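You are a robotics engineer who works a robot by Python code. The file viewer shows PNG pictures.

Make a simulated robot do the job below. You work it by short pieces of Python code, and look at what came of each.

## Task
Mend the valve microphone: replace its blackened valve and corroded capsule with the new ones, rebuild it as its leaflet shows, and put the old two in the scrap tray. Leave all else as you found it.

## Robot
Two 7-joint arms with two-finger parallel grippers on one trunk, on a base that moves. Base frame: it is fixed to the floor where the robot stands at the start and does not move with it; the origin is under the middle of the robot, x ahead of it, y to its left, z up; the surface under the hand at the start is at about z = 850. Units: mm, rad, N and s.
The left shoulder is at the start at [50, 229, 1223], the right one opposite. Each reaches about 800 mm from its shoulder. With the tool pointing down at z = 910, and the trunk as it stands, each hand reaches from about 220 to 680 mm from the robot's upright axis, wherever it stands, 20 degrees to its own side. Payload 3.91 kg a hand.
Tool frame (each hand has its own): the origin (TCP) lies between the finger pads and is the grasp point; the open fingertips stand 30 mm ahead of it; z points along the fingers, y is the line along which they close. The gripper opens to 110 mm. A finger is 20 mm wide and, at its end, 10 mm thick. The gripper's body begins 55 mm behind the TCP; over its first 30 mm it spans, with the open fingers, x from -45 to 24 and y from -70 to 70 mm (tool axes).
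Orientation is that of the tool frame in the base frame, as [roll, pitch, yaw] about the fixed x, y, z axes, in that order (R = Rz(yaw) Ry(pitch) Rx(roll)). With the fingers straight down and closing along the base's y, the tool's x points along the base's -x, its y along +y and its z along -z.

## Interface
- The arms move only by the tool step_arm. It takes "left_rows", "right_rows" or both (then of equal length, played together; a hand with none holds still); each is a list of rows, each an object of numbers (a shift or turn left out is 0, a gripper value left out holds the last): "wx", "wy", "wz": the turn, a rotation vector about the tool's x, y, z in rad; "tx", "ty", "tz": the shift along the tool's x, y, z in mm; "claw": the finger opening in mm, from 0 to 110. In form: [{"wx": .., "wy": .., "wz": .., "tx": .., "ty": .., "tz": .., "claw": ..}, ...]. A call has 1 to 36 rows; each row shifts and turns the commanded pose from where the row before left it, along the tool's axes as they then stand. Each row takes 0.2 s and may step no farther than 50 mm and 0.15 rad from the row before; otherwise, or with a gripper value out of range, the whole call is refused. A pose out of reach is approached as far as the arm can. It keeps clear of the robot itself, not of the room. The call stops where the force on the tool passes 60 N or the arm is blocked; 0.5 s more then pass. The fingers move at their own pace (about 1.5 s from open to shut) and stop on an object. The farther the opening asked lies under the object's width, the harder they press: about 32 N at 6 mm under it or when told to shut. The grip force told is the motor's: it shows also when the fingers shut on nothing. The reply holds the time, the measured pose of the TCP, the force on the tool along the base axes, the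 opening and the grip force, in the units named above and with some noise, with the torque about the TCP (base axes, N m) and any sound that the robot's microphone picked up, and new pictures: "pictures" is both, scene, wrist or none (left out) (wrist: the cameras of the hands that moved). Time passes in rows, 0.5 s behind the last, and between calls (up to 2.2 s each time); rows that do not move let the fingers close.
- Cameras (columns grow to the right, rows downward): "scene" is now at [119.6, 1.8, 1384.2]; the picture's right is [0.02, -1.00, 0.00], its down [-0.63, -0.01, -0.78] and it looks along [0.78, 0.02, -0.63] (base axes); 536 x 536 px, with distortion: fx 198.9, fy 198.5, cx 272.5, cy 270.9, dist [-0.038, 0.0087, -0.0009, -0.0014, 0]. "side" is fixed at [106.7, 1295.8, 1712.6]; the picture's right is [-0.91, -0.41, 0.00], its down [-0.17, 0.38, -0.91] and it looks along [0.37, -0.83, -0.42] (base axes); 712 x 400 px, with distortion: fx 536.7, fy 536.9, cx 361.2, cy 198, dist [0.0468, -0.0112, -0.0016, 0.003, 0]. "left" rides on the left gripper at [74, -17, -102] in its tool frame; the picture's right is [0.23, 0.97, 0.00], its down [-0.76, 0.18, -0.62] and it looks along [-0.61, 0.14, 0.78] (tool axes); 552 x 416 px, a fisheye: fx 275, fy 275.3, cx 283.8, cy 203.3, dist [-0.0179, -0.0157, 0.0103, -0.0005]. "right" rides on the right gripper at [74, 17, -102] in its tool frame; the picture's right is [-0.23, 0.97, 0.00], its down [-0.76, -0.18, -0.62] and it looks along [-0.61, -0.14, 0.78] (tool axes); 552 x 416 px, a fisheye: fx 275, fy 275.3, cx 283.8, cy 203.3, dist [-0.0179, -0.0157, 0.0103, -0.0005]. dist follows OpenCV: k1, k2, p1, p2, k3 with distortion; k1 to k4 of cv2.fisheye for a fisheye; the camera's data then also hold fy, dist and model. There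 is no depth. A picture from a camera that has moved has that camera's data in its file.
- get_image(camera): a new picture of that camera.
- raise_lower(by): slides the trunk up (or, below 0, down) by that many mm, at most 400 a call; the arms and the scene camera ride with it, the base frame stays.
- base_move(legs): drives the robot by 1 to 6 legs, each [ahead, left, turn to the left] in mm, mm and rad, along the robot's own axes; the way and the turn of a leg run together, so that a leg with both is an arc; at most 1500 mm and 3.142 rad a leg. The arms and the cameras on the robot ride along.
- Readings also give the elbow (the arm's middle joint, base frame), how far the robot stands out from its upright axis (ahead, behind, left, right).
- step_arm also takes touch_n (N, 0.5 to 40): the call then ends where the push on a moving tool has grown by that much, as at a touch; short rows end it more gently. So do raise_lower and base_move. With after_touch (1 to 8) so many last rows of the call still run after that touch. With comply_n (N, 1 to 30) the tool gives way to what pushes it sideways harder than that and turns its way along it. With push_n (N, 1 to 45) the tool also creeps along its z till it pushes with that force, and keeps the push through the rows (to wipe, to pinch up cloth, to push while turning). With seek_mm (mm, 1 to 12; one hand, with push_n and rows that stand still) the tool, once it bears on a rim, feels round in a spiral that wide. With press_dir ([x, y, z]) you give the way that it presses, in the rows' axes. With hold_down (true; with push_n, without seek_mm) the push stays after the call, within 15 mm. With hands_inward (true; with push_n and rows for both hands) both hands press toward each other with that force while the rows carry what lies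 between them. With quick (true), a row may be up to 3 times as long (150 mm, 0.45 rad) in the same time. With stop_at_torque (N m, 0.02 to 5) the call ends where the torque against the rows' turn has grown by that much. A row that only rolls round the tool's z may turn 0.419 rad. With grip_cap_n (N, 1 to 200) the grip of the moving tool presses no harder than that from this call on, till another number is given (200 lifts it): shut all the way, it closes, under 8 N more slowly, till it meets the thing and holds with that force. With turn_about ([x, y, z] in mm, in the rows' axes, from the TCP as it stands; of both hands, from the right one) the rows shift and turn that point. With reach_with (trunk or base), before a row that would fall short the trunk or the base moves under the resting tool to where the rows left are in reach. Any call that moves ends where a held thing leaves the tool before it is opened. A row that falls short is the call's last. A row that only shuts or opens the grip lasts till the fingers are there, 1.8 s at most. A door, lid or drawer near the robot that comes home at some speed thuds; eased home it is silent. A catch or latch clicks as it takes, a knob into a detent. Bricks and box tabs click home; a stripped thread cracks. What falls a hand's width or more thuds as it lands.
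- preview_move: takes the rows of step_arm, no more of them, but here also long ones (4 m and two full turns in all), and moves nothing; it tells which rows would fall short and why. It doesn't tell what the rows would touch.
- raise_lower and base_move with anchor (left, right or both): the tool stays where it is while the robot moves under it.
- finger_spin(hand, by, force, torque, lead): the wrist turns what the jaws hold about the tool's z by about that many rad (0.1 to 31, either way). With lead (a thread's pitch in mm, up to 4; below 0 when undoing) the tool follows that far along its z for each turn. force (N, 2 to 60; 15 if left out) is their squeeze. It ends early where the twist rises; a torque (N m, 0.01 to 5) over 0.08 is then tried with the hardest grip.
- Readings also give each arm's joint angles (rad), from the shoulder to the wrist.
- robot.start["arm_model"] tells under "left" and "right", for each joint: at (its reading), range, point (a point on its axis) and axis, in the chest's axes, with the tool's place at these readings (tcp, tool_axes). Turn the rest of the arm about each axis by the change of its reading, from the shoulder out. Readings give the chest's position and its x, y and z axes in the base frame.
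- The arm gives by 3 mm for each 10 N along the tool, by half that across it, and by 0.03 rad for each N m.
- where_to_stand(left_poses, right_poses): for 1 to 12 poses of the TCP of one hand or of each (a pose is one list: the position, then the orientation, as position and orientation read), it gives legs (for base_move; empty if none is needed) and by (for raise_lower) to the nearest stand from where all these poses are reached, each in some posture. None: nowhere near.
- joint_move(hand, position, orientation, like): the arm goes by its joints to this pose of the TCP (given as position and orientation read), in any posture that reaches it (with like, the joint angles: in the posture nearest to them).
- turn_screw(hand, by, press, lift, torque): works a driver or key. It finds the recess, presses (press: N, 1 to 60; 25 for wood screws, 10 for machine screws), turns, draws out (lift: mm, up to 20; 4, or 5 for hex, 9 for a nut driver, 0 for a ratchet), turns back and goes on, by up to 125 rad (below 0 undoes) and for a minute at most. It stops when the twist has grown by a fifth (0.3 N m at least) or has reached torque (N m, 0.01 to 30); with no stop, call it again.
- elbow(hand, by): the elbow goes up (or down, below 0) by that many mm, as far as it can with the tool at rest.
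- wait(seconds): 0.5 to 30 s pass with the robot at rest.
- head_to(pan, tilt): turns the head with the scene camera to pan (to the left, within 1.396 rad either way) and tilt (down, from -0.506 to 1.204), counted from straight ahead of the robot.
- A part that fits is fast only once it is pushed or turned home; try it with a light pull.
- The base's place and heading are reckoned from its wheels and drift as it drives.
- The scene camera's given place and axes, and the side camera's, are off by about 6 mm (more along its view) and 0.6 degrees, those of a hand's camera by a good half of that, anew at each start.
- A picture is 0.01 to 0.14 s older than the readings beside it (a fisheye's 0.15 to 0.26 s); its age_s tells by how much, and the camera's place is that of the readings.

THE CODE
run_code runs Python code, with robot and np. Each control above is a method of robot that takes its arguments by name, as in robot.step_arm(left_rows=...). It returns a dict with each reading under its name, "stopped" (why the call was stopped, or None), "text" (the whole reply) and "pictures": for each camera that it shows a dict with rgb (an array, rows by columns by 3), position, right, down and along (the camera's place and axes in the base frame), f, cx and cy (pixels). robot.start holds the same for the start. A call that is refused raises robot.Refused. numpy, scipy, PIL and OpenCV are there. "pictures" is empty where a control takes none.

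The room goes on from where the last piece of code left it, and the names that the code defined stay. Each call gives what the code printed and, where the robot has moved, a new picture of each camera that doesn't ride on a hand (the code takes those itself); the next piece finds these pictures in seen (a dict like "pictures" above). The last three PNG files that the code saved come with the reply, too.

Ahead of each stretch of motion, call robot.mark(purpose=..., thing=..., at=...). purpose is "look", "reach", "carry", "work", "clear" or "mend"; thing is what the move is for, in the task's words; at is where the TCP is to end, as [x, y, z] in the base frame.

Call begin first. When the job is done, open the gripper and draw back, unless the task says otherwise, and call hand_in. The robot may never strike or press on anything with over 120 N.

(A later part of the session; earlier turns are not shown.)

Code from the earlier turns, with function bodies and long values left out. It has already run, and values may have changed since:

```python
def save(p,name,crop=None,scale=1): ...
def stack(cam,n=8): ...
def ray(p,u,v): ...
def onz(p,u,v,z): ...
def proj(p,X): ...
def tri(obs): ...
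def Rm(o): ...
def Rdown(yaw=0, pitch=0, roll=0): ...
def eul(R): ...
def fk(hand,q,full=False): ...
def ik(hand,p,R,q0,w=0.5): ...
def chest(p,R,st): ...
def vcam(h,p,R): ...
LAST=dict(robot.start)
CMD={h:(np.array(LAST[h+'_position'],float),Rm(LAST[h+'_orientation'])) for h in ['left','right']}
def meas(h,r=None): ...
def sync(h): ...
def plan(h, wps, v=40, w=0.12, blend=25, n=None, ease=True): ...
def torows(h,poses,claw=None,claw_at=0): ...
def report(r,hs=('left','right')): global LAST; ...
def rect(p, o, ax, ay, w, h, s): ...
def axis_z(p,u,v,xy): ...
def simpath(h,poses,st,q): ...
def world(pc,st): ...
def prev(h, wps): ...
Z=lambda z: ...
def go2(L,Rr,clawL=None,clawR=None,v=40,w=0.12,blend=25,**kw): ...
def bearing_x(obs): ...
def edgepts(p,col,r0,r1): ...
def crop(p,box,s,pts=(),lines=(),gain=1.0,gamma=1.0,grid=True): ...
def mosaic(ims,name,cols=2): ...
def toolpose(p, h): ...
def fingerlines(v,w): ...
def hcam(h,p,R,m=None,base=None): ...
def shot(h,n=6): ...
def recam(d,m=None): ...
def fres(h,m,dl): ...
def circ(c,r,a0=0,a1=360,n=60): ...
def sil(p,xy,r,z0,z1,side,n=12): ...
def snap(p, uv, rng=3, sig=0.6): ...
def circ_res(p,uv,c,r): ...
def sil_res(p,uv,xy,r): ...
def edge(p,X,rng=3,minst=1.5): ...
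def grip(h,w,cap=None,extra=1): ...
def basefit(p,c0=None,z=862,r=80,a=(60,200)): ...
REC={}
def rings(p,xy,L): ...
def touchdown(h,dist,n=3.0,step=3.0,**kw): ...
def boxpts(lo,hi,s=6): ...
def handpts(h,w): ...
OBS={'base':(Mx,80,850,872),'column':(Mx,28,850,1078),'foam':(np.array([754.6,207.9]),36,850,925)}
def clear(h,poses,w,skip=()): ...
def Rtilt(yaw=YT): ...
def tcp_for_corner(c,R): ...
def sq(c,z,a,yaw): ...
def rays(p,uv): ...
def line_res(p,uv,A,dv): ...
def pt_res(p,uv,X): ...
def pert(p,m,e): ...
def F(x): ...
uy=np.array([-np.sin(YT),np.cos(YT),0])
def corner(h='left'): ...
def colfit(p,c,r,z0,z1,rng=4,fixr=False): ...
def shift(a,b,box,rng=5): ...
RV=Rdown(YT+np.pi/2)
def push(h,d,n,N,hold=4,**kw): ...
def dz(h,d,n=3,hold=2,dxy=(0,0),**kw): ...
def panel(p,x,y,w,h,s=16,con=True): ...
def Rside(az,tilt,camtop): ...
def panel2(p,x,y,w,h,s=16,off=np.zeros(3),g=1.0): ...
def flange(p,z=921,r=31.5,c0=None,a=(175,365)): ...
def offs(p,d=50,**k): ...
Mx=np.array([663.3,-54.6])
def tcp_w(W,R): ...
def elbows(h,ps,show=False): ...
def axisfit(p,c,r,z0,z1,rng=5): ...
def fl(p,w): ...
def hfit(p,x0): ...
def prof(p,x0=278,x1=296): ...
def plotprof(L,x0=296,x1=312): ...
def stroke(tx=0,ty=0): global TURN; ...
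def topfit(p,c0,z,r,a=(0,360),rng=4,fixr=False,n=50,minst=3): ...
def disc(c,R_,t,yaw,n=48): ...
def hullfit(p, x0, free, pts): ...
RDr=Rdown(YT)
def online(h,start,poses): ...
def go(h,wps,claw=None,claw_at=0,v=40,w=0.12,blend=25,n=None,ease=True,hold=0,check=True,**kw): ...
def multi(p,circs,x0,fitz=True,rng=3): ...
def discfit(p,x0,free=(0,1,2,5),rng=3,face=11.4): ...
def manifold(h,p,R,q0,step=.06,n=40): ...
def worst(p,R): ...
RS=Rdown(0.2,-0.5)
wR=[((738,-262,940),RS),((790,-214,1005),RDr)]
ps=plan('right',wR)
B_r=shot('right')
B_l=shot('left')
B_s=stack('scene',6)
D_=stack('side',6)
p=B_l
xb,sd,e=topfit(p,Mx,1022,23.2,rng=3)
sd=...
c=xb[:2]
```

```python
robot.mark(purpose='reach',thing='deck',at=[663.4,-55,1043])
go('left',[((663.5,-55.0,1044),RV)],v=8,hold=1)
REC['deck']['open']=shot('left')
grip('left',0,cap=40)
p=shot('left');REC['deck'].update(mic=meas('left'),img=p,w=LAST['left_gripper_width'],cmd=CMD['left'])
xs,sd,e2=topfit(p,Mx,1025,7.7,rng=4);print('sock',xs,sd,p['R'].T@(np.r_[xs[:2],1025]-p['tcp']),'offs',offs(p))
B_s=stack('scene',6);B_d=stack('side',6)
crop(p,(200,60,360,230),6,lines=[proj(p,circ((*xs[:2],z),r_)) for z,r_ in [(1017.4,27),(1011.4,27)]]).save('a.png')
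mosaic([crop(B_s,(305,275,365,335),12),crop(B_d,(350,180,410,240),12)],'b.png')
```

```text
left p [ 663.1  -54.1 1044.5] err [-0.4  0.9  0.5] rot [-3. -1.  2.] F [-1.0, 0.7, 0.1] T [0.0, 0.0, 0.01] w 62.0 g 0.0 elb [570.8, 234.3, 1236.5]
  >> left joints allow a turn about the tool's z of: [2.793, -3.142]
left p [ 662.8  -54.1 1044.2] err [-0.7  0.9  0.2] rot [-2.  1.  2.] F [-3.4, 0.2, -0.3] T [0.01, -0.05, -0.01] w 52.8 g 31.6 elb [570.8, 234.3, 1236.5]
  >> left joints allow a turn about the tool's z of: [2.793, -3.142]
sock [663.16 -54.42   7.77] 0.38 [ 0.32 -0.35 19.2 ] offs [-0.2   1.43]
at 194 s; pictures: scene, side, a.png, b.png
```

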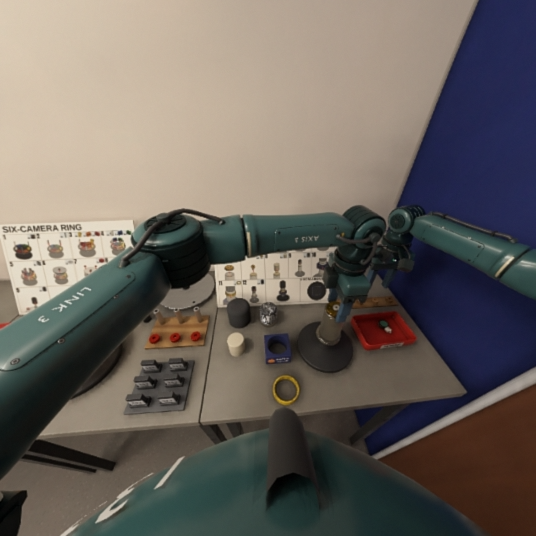

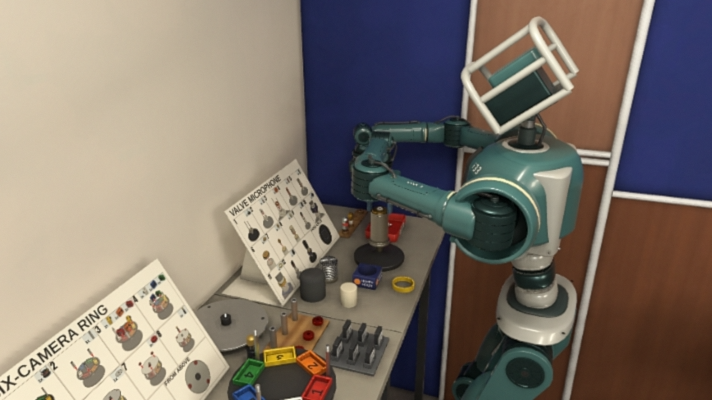

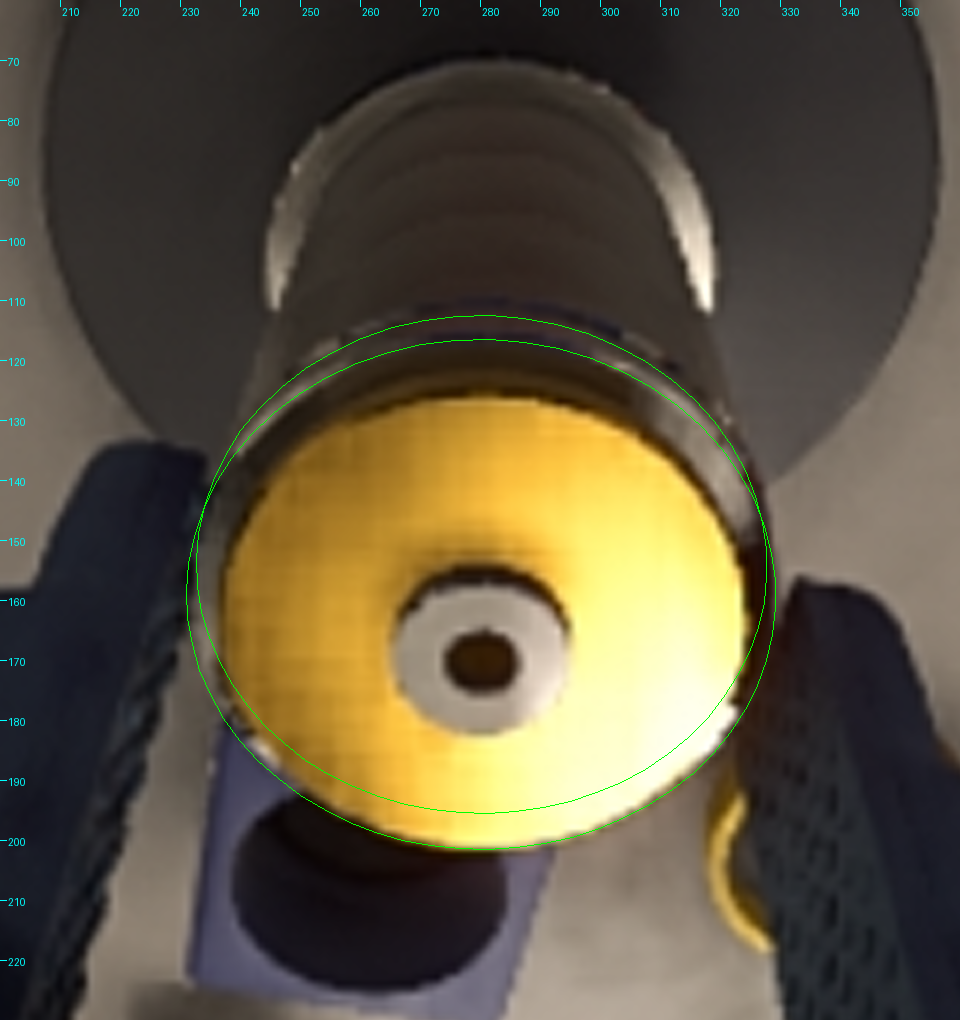

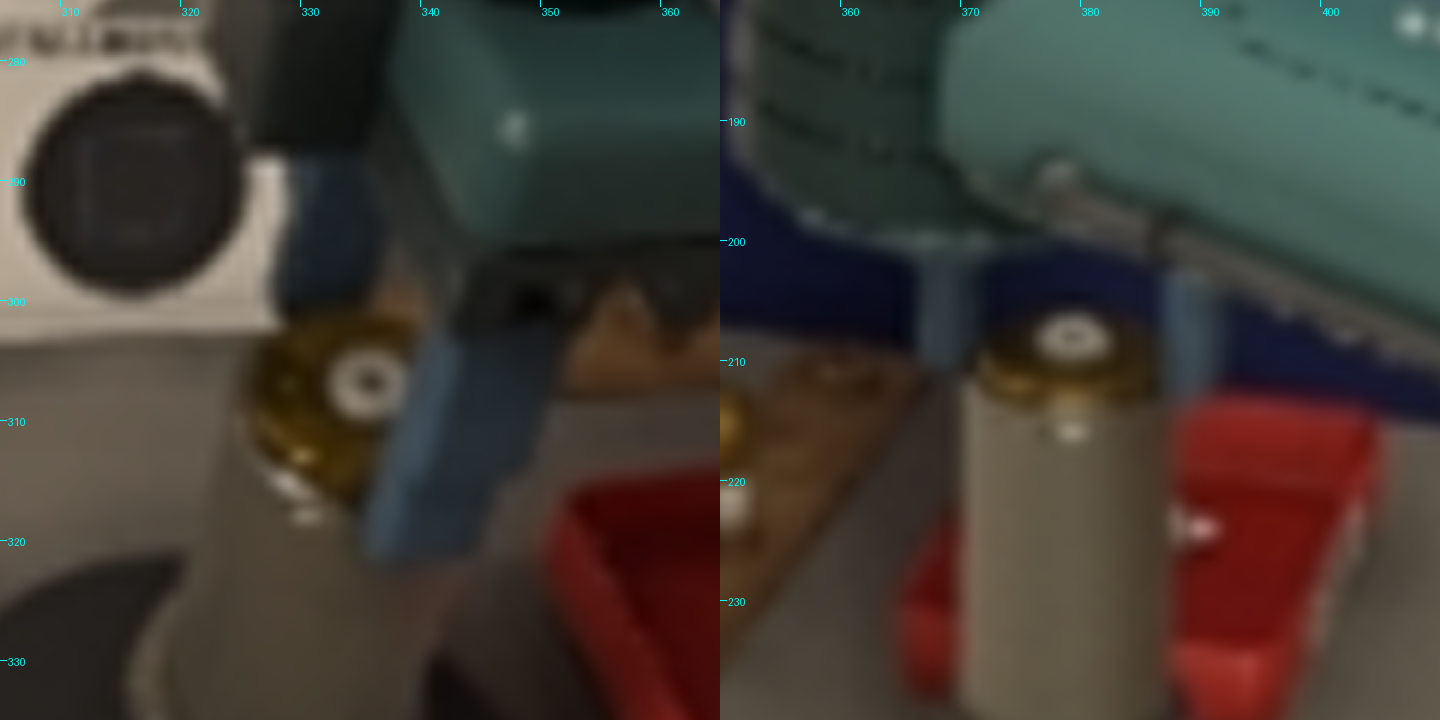

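```python
robot.mark(purpose='work',thing='deck',at=[663,-55,1060])
r=go('left',[((663.0,-55.0,1046),RV),((663.0,-55.0,1060),RV)],n=8,ease=False,touch_n=20,blend=0.1)
p=shot('left');REC['deck']['up']=p
xs,sd,e2=topfit(p,Mx,1025+p['tcp'][2]-1044.2,7.7,rng=4);print('sock',xs,sd,p['R'].T@(np.r_[xs[:2],1025+p['tcp'][2]-1044.2]-p['tcp']),'offs',offs(p))
B_d=stack('side',6)
mosaic([crop(p,(200,40,360,220),4.5),crop(B_d,(350,180,410,247),12)],'a.png')
```

```text
left p [ 662.9  -53.8 1060.1] err [-0.1  1.2  0.1] rot [-3.  1.  4.] F [1.0, -0.6, -1.3] T [-0.02, 0.02, 0.03] w 46.3 g 31.1 elb [570.0, 234.1, 1246.5]
  >> left joints allow a turn about the tool's z of: [2.793, -3.142] | heard: pop
sock [663.48 -55.61   7.7 ] 0.34 [ 1.8  -0.42 19.2 ] offs [-0.18  0.75]
at 196 s; pictures: scene, side, a.png
```

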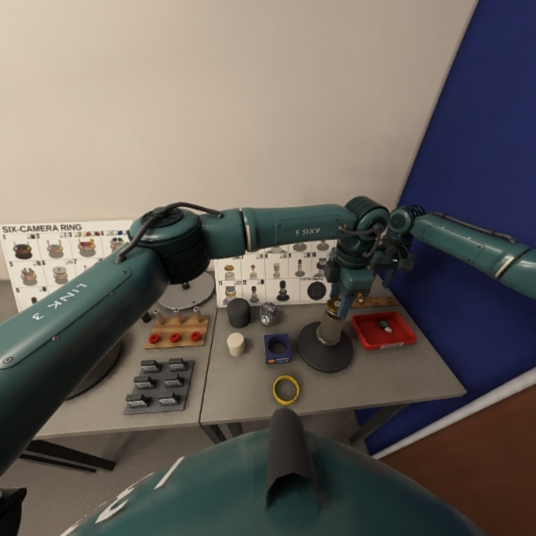

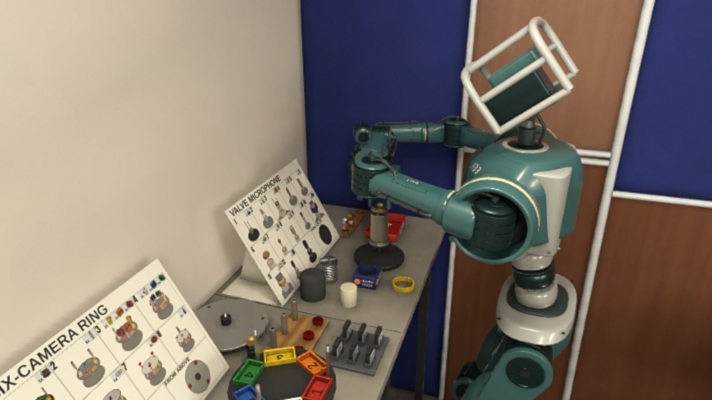

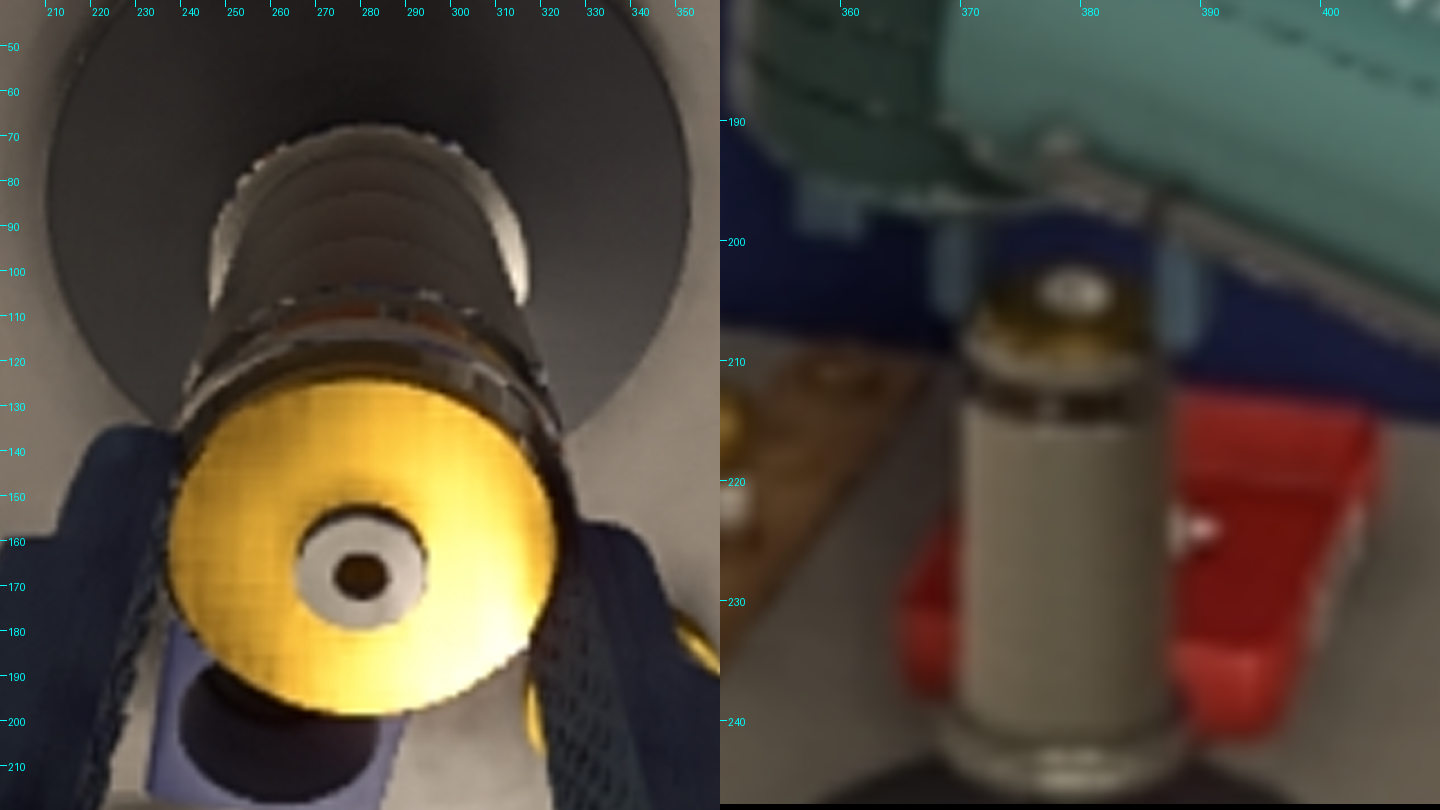

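```python
wL=[((663,-55,1075),RV),((600,120,1060),RV),((565,200,960),RV),((565,200,897),RV)]
ps=plan('left',wL,v=[15,35,35,22],blend=40);print(len(ps),clear('left',ps[4:],47))
robot.mark(purpose='carry',thing='deck',at=[565,200,887])
r=go('left',wL,v=[15,35,35,22],blend=40)
p=shot('left');REC['deck']['held']=p
r=touchdown('left',16,n=2.5,step=2.5)
p=shot('left');REC['deck'].update(tab=meas('left'),timg=p,tcmd=CMD['left'])
mosaic([crop(REC['deck']['held'],(200,80,360,230),5),crop(p,(200,80,360,230),5)],'a.png')
```

```text
15 {('fing', 'table'): 17.0, ('fing', 'cap'): 15.7}
left p [564.9 201.8 895.1] err [-0.1  1.8 -1.9] rot [-3.  1.  4.] F [0.0, -0.2, -0.7] T [0.01, -0.03, 0.02] w 46.3 g 31.4 elb [527.9, 486.8, 1165.1]
  >> left joints allow a turn about the tool's z of: [3.142, -3.316]
STOPPED: stopped in row 6 (left hand): the force on the tool changed by as much as was asked; the commanded pose now lies on the row's line, as far along as the tool got
left p [565.3 201.1 886.3] err [0.3 1.1 0. ] rot [-3.  3.  1.] F [-0.1, -0.3, 0.6] T [0.03, -0.01, 0.03] w 46.3 g 31.3 elb [527.6, 489.6, 1160.8]
  >> left joints allow a turn about the tool's z of: [3.142, -3.491] | stopped in row 6 (left hand): the force on the tool changed by as much as was asked; the commanded pose now lies on the row's line, as far along as the tool got
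at 201 s; pictures: scene, side, a.png
```

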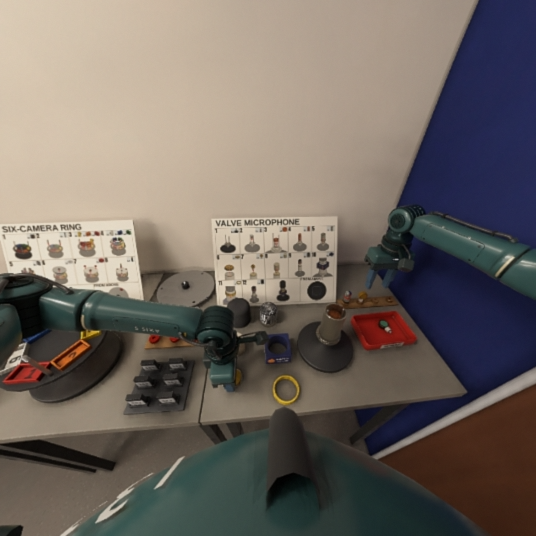

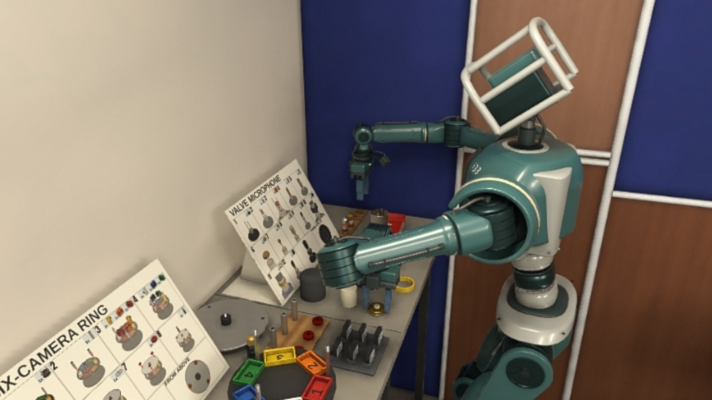

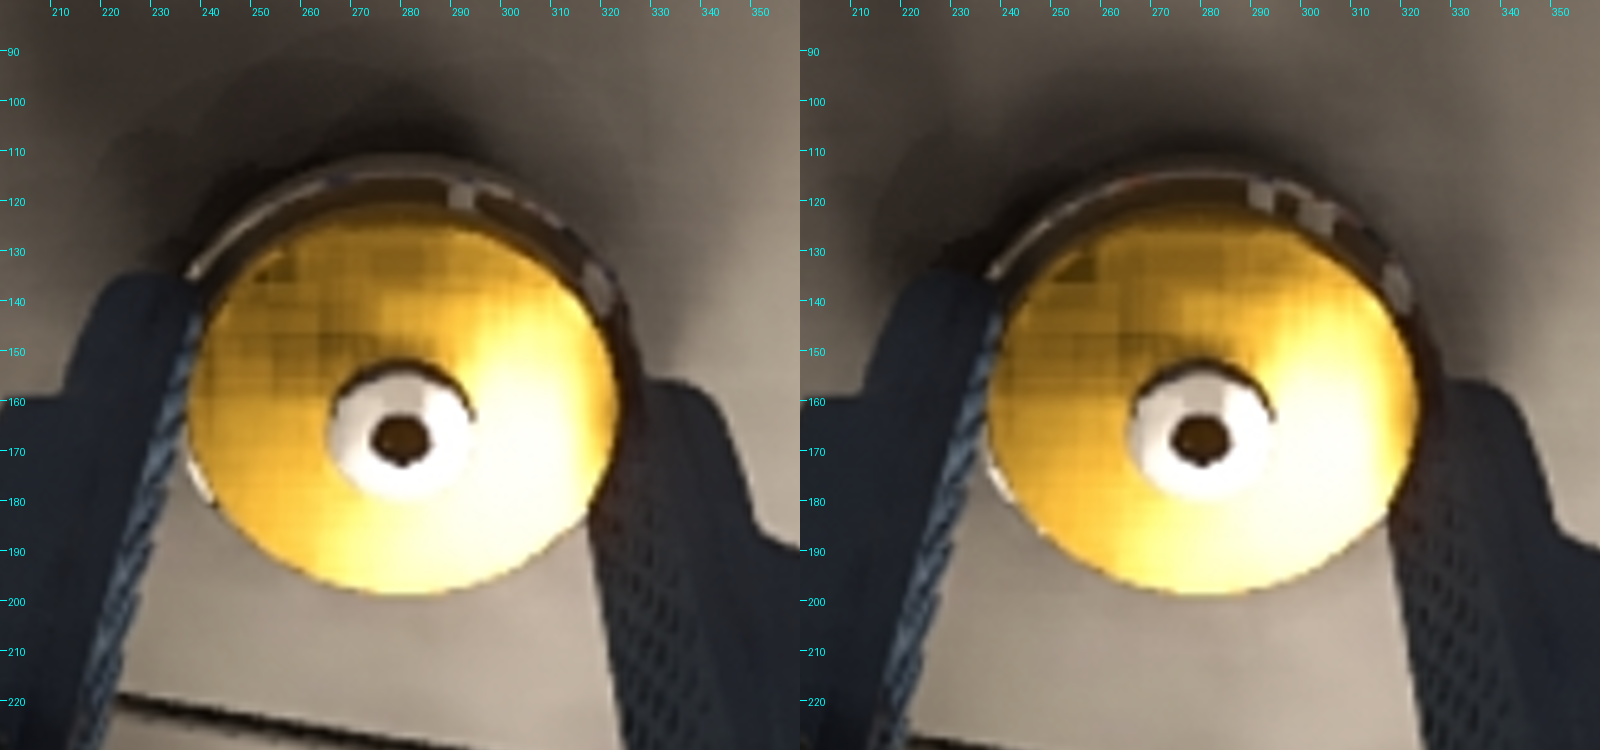

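```python
robot.mark(purpose='clear',thing='deck',at=[565,200,890])
r=robot.step_arm(left_rows=[dict(tz=-0.5,claw=62),dict()]);CMD['left']=(CMD['left'][0]+Z(.5),RV);report(r,['left'])
REC['deck']['oimg']=shot('left')
OBS['deck']=(np.array([565.3,201.]),27,850,866);OBS['column']=(np.array(Mx),27,850,1016)
wL=[((565,200,960),RV),((610,90,1060),RV),((663.3,-54.8,1056),RV)]
robot.mark(purpose='reach',thing='body tube',at=[663.3,-54.8,1000])
r=go('left',wL,claw=66,claw_at=3,blend=40,hold=1)
B_l=p=shot('left');REC['tube']=dict(above=p);print('offs',offs(p))
crop(p,(210,50,350,200),7,gamma=.75).save('a.png')
print(prev('left',[((663,-54,1115),RV),((770,20,1100),RV),((770,20,935),RV)]),clear('left',[(np.array([770,20,938.]),RV)],66))
```

```text
left p [565.2 199.5 887.9] err [ 0.2 -0.5  1.1] rot [-3.  3.  1.] F [-0.6, -0.4, 0.3] T [-0.02, -0.01, -0.03] w 62.3 g 0.1 elb [529.3, 486.8, 1160.4]
  >> left joints allow a turn about the tool's z of: [3.142, -3.491]
left p [ 665.4  -53.9 1057.4] err [2.1 0.9 1.4] rot [-3.  3.  1.] F [-1.1, 0.5, -0.4] T [0.0, -0.03, -0.01] w 66.2 g 0.0 elb [569.9, 234.9, 1242.3]
  >> left joints allow a turn about the tool's z of: [2.793, -3.142]
offs [-0.17  2.83]
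every row is in reach {}
at 205 s; pictures: scene, side, a.png
```

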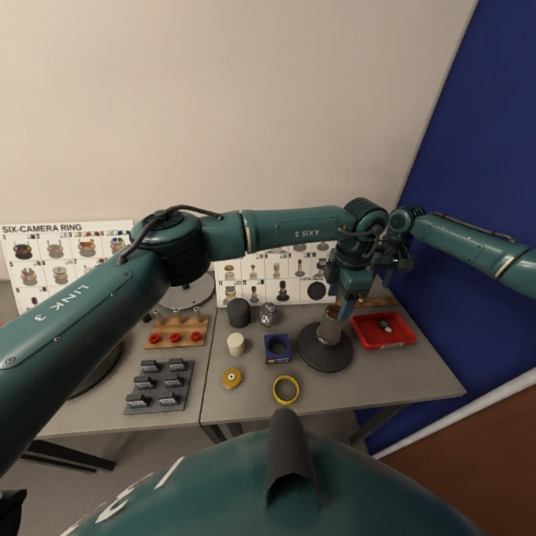

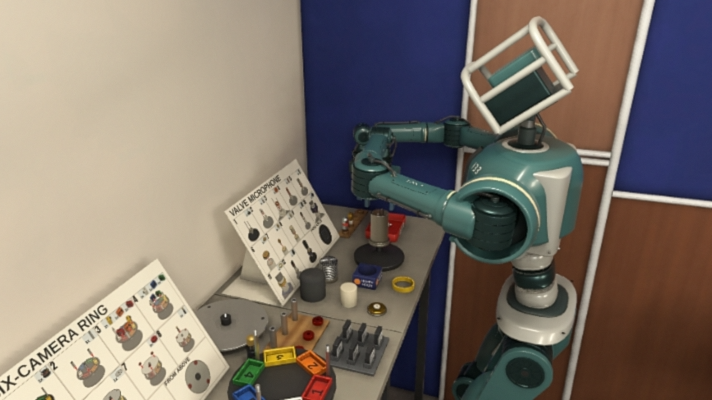

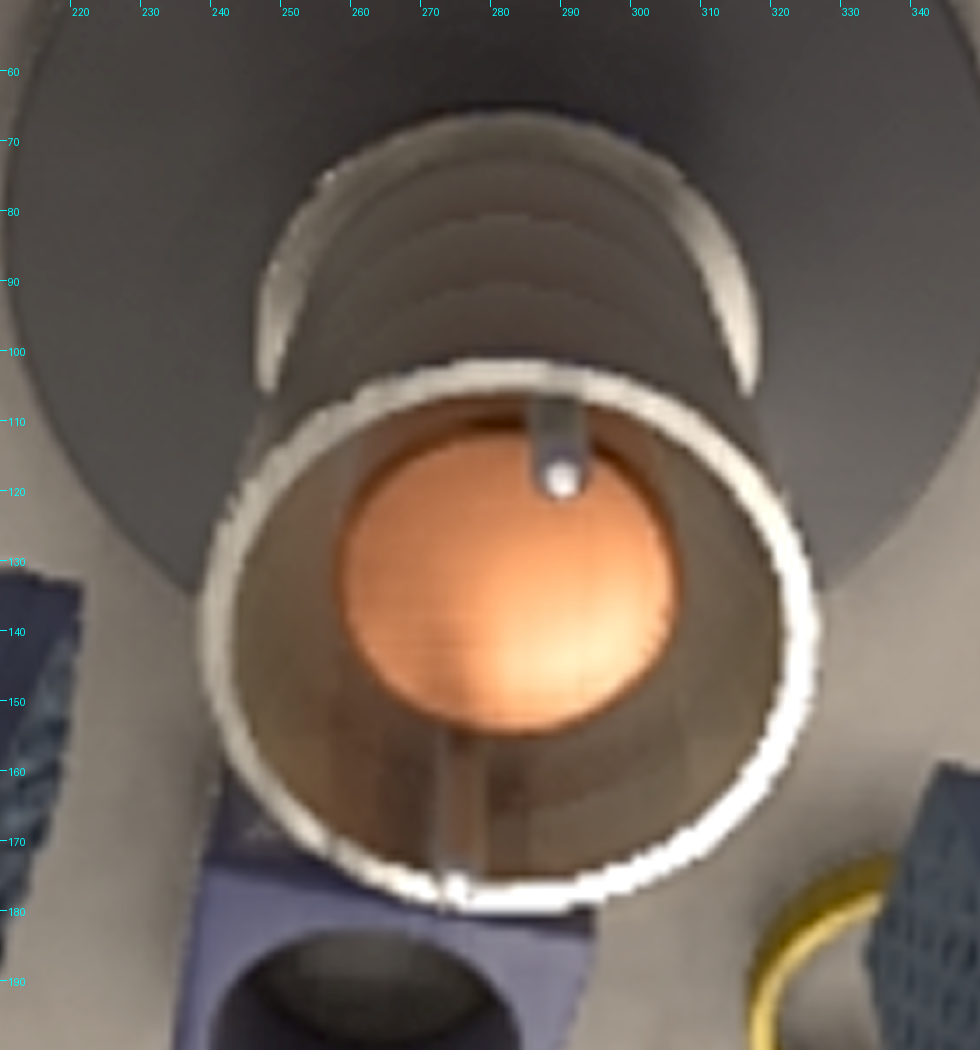

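```python
xo,sd,e=topfit(p,Mx,1011.4,27,rng=3);print('outer',xo,sd)
xi,sd,e=topfit(p,xo,1011.4,24.3,rng=1.5);print('inner',xi,sd)
for z in (985,990,995):
    print(z,topfit(p,xo,z,16.5,rng=4)[:2])
for z in (1014,1016,1018):
    a,b=onz(p,290.3,118.3,z),onz(p,275,177,z);print(z,a,b,(a+b)/2,np.linalg.norm(a-b),np.arctan2(*(b-a)[1::-1])-np.pi/2)
print(flange(p),p['tcp'])
```

```text
outer [664.05 -55.84  25.48] 0.52
inner [664.28 -55.67  25.39] 0.56
985 (array([664.06, -54.36,  17.9 ]), 0.95)
990 (array([664.19, -53.71,  15.66]), 0.29)
995 (array([664.92, -55.85,  15.19]), 0.29)
1014 [ 666.62  -74.72 1014.  ] [ 662.57  -34.01 1014.  ] [ 664.59  -54.37 1014.  ] 40.914868372803944 0.0989916547158527
1016 [ 666.92  -75.43 1016.  ] [ 662.93  -35.28 1016.  ] [ 664.92  -55.36 1016.  ] 40.35644343248664 0.09899165471585314
1018 [ 667.22  -76.15 1018.  ] [ 663.29  -36.54 1018.  ] [ 665.26  -56.34 1018.  ] 39.798018492169334 0.09899165471585336
(array([665.41, -56.9 ]), 0.49) [ 665.4  -53.9 1057.4]
at 205 s; pictures: none, as the robot has not moved
```

```python
go('left',[((663.0,-55.6,1002),RV)],v=18,hold=1)
p=shot('left');print('offs',offs(p),'rim',topfit(p,Mx,1011.4,25.5,rng=4)[:2],p['tcp'])
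REC['tube']['open']=p
grip('left',0,cap=28)
p=shot('left');REC['tube'].update(mic=meas('left'),img=p,w=LAST['left_gripper_width'],cmd=CMD['left']);print('offs',offs(p))
robot.mark(purpose='work',thing='body tube',at=[663,-55.6,1014])
r=go('left',[((663.0,-55.6,1014),RV)],n=6,ease=False,touch_n=12)
p=shot('left');B_d=stack('side',6)
mosaic([crop(p,(190,40,370,250),4),crop(B_d,(345,200,415,275),11)],'a.png')
```

```text
left p [ 663.   -55.7 1003.6] err [ 0.  -0.1  1.6] rot [-4.  1.  1.] F [-0.6, 0.5, 0.2] T [-0.04, -0.01, 0.03] w 66.2 g 0.1 elb [570.3, 229.5, 1215.4]
  >> left joints allow a turn about the tool's z of: [2.793, -3.142]
offs [0.26 0.05] rim (array([663.65, -55.79,  25.24]), 0.45) [ 663.   -55.7 1003.6]
left p [ 662.5  -55.9 1003.9] err [-0.5 -0.3  1.9] rot [-4.  1.  1.] F [-0.5, 1.2, -0.6] T [-0.01, -0.05, -0.04] w 53.8 g 25.3 elb [570.3, 229.5, 1215.4]
  >> left joints allow a turn about the tool's z of: [2.793, -3.142]
offs [-0.05 -0.81]
left p [ 664.1  -54.6 1014.8] err [1.1 1.  0.8] rot [-4.  3.  1.] F [-0.2, 0.6, -1.7] T [-0.01, -0.02, 0.0] w 53.8 g 25.0 elb [572.6, 234.3, 1221.9]
  >> left joints allow a turn about the tool's z of: [2.793, -3.142]
at 209 s; pictures: scene, side, a.png
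```

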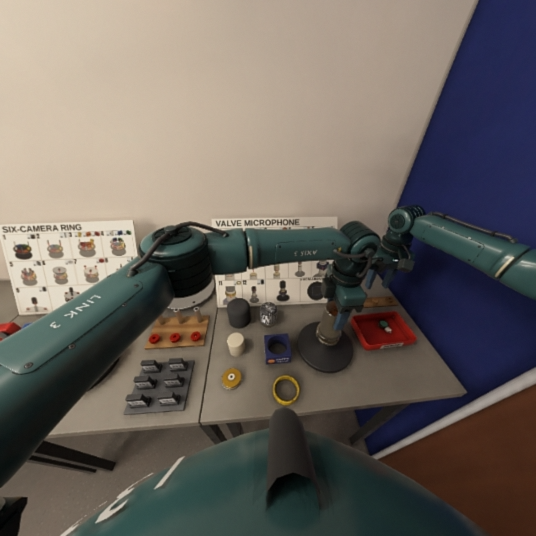

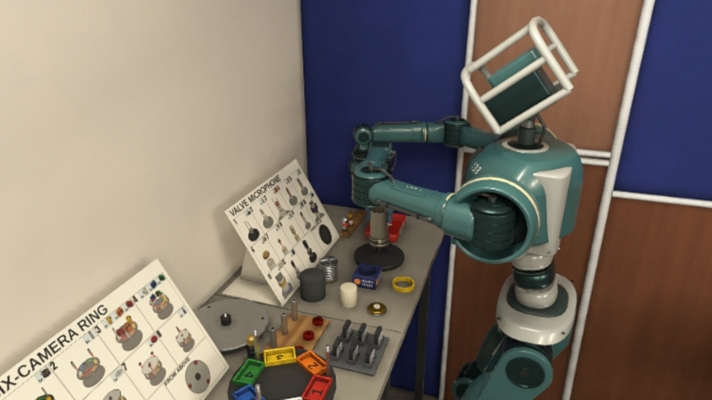

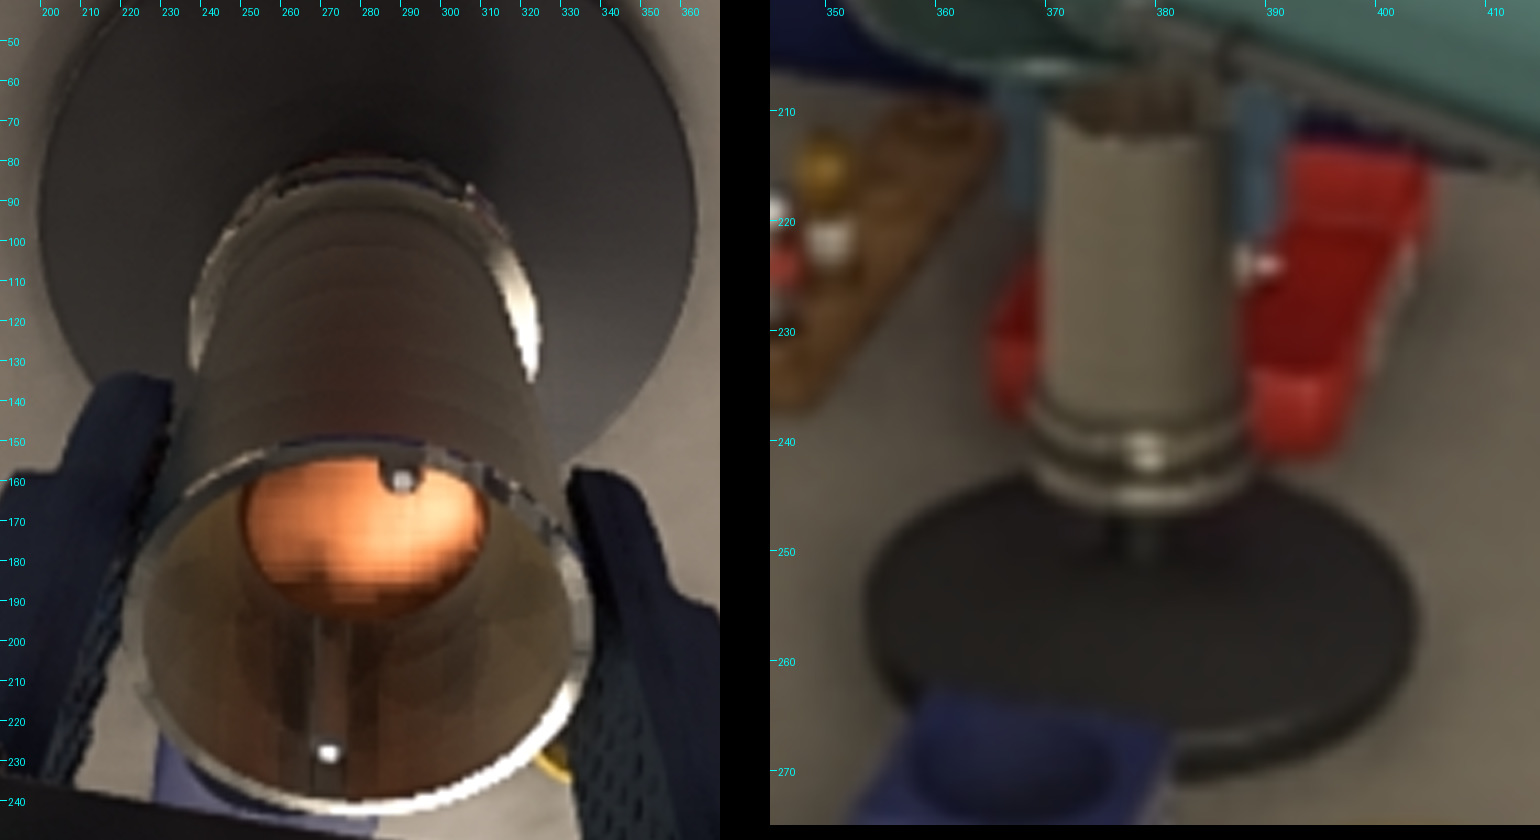

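```python
robot.mark(purpose='carry',thing='body tube',at=[770,20,935])
r=go('left',[((662.8,-56.2,1112),RV)],n=16,ease=False,touch_n=8)
if not r['stopped']:
    p=shot('left');REC['tube']['up']=p
    crop(p,(190,40,370,250),4).save('a.png')
    r=go('left',[((663,-56,1120),RV),((770,20,1105),RV),((770,20,946),RV)],v=[20,35,35],blend=25)
    r=touchdown('left',18,n=3,step=3)
    p=shot('left');REC['tube'].update(tab=meas('left'),timg=p,tcmd=CMD['left'])
    B_s=stack('scene',6);B_d=stack('side',6)
    mosaic([crop(B_s,(290,280,365,365),9),crop(B_d,(345,200,415,275),10)],'b.png')
    crop(p,(100,0,460,300),2.5).save('c.png')
```

```text
left p [ 662.6  -53.6 1112.8] err [-0.2  2.6  0.8] rot [-4.  3.  1.] F [-0.2, 1.0, -1.3] T [0.0, -0.01, -0.03] w 53.8 g 25.9 elb [570.5, 233.1, 1272.2]
  >> left joints allow a turn about the tool's z of: [2.793, -3.142]
left p [771.2  22.9 946.2] err [1.2 2.9 0.2] rot [-4.  1.  1.] F [-0.4, -1.0, -2.4] T [-0.01, -0.02, 0.0] w 53.8 g 25.4 elb [570.6, 246.6, 1181.5]
  >> left joints allow a turn about the tool's z of: [2.443, -3.491]
STOPPED: stopped in row 5 (left hand): the force on the tool changed by as much as was asked; the commanded pose now lies on the row's line, as far along as the tool got
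left p [769.8  22.6 938.9] err [-0.2  2.6  0. ] rot [-4.  3.  1.] F [-0.1, 0.1, -1.9] T [-0.02, 0.02, -0.04] w 53.8 g 26.0 elb [572.1, 243.2, 1179.8]
  >> left joints allow a turn about the tool's z of: [2.443, -3.491] | stopped in row 5 (left hand): the force on the tool changed by as much as was asked; the commanded pose now lies on the row's line, as far along as the tool got
at 217 s; pictures: scene, side, a.png, b.png, c.png
```

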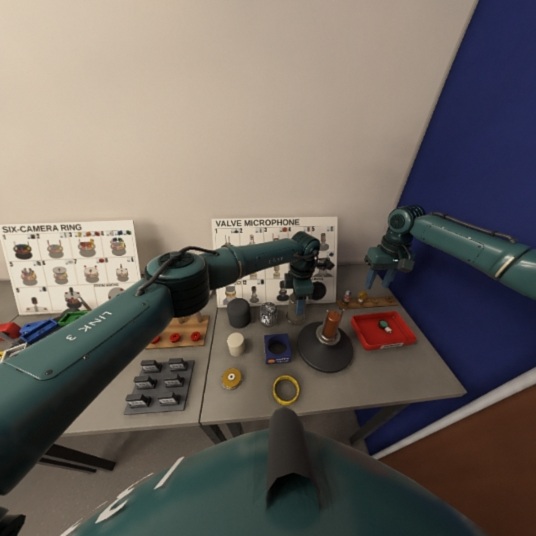

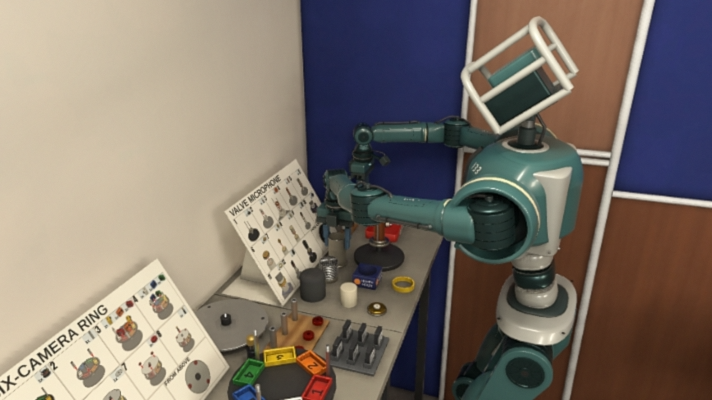

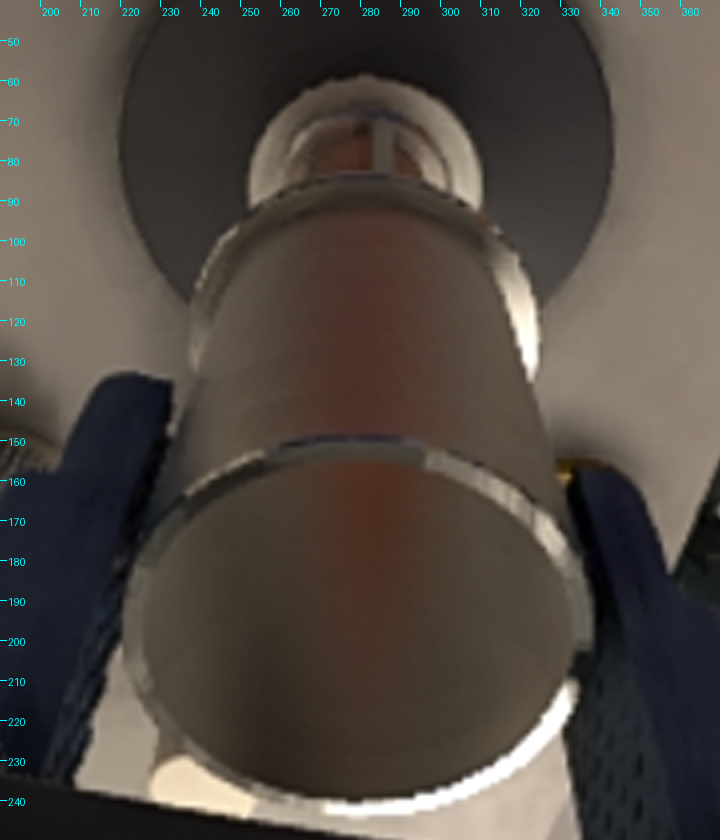

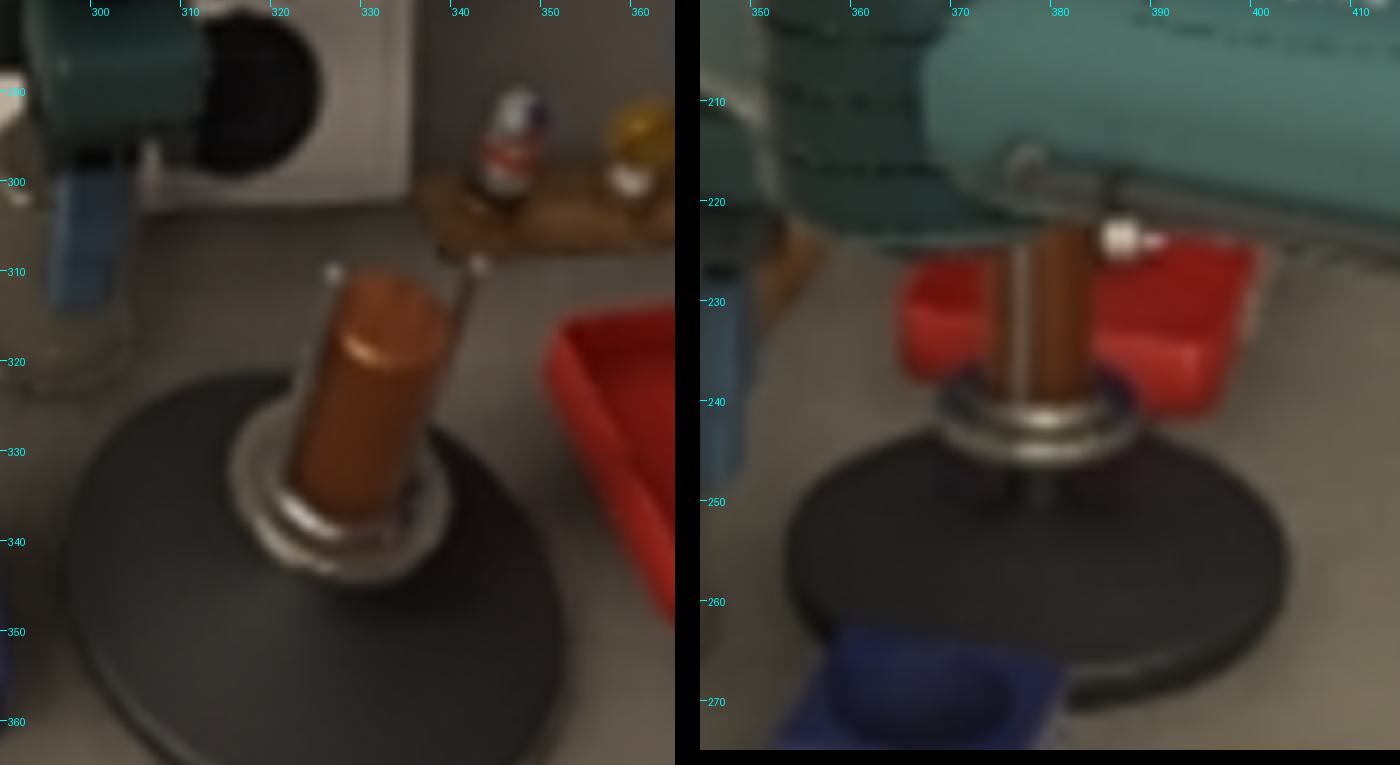

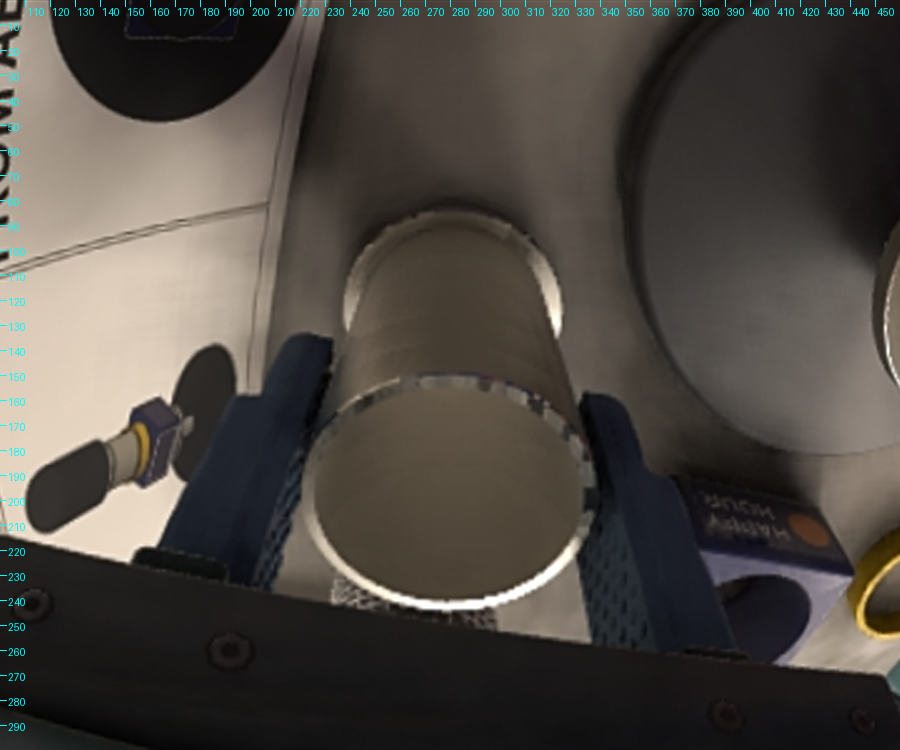

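```python
robot.mark(purpose='clear',thing='body tube',at=[770,20,1000])
r=robot.step_arm(left_rows=[dict(tz=0.8),dict(claw=66)]);CMD['left']=(CMD['left'][0]-Z(.8),RV);report(r,['left'])
REC['tube']['oimg']=shot('left')
OBS['tube']=(np.array([770,22.]),31.5,850,948)
robot.mark(purpose='reach',thing='shield can',at=[663,-55.4,990])
wL=[((770,20,1010),RV),((740,0,1062),RV),((663.0,-55.4,1060),RV),((663.0,-55.4,1046),RV)]
print(clear('left',plan('left',wL,blend=30)[2:],50))
r=go('left',wL,claw=46,claw_at=4,blend=30,hold=1)
p=shot('left');REC['shield']=dict(above=p)
print('offs',offs(p,z=916,r=31.5),p['tcp'])
for z in (990,993,996): print(z,topfit(p,Mx,z,15.7,rng=4)[:2])
crop(p,(210,50,350,200),7,gamma=.75).save('a.png')
```

```text
left p [769.7  22.6 937.5] err [-0.3  2.6 -0.6] rot [-4.  3.  1.] F [-1.2, 0.0, 0.3] T [0.0, 0.01, 0.0] w 65.9 g 0.0 elb [568.9, 243.7, 1176.8]
  >> left joints allow a turn about the tool's z of: [2.443, -3.491]
{('fing', 'column'): 0.0}
left p [ 663.3  -51.9 1044.6] err [ 0.3  3.5 -1.4] rot [-5.  4.  2.] F [1.3, 0.4, 0.5] T [0.0, -0.02, 0.02] w 46.4 g 0.1 elb [572.3, 236.7, 1233.9]
  >> left joints allow a turn about the tool's z of: [2.793, -3.142]
offs [-0.49  1.35] [ 663.3  -51.9 1044.6]
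990 (array([662.98, -52.01,  15.38]), 0.38)
993 (array([663.43, -53.38,  15.09]), 0.37)
996 (array([663.86, -54.76,  14.79]), 0.31)
at 220 s; pictures: scene, side, a.png
```

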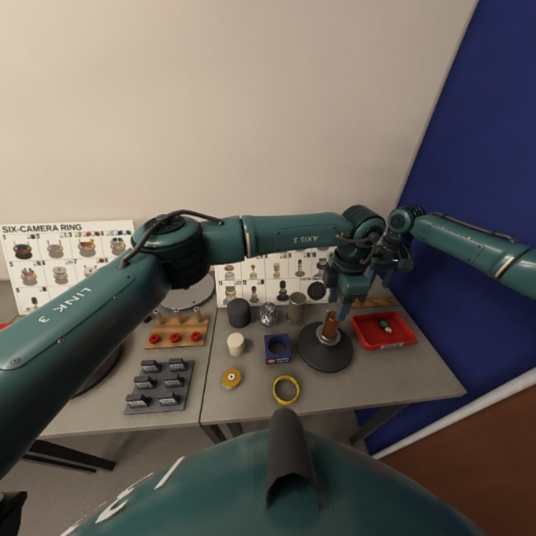

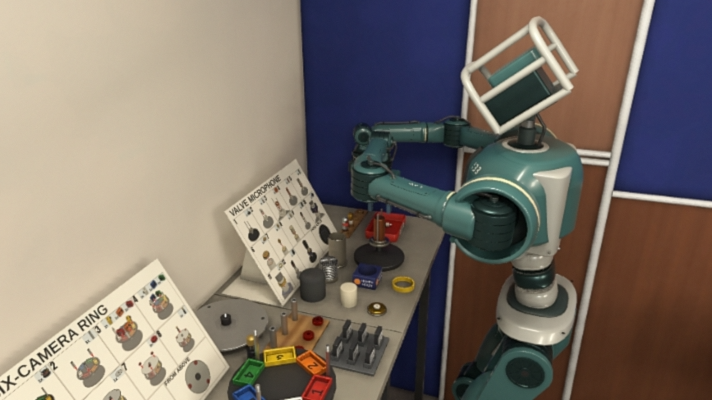

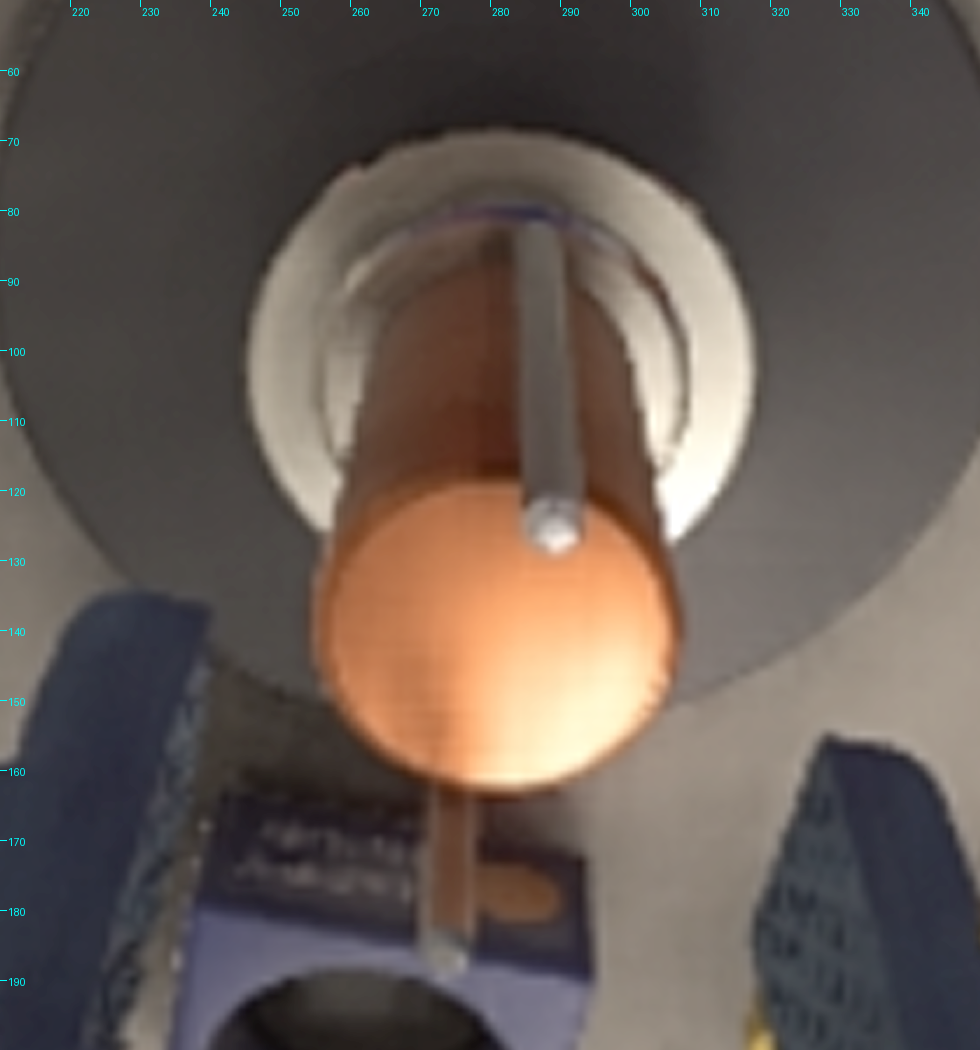

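```python
def rodtip(p,uv,rad=4):
    g=p['rgb'].astype(float).sum(2);u,v=uv;yy,xx=np.mgrid[:g.shape[0],:g.shape[1]];m=(xx-u)**2+(yy-v)**2<rad**2
    w=np.clip(g[m]-np.percentile(g[m],40),0,None);return (xx[m]*w).sum()/w.sum(),(yy[m]*w).sum()/w.sum()
xp,sd,e=topfit(p,Mx,916,32,a=(150,390),rng=3);print('plate',xp,sd)
xq,sd,e=topfit(p,xp,922,23.5,a=(170,370),rng=2);print('inner',xq,sd)
for z in (1014,1016,1018):
    a,b=onz(p,288.8,125,z),onz(p,273.8,186,z);print(z,(a+b)/2,np.linalg.norm(a-b),np.arctan2(*(b-a)[1::-1])-np.pi/2)
print(colfit(p,xp[:2],16,935,985))
c=xp[:2]
crop(p,(230,55,330,195),7,gamma=.75,lines=[proj(p,circ((*c,z),r_)) for z,r_ in [(916,xp[2]),(922,23.5),(922,16),(992,16)]]+[proj(p,[np.r_[c,z]+sg*20*uy for z in (922,1016)]) for sg in (1,-1)]).save('a.png')
print(uy)
```

```text
plate [663.51 -53.57  31.45] 0.29
inner [663.25 -54.16  23.07] 0.96
1014 [ 663.69  -53.68 1014.  ] 39.85836831231996 0.11226604738072532
1016 [ 664.04  -54.74 1016.  ] 39.262889326017415 0.11226604738072465
1018 [ 664.38  -55.8  1018.  ] 38.66741033971486 0.1122660473807271
(np.float64(0.37675826492698405), np.float64(0.5485374049555567), 12, 12)
[-0.1  1.   0. ]
at 220 s; pictures: a.png
```

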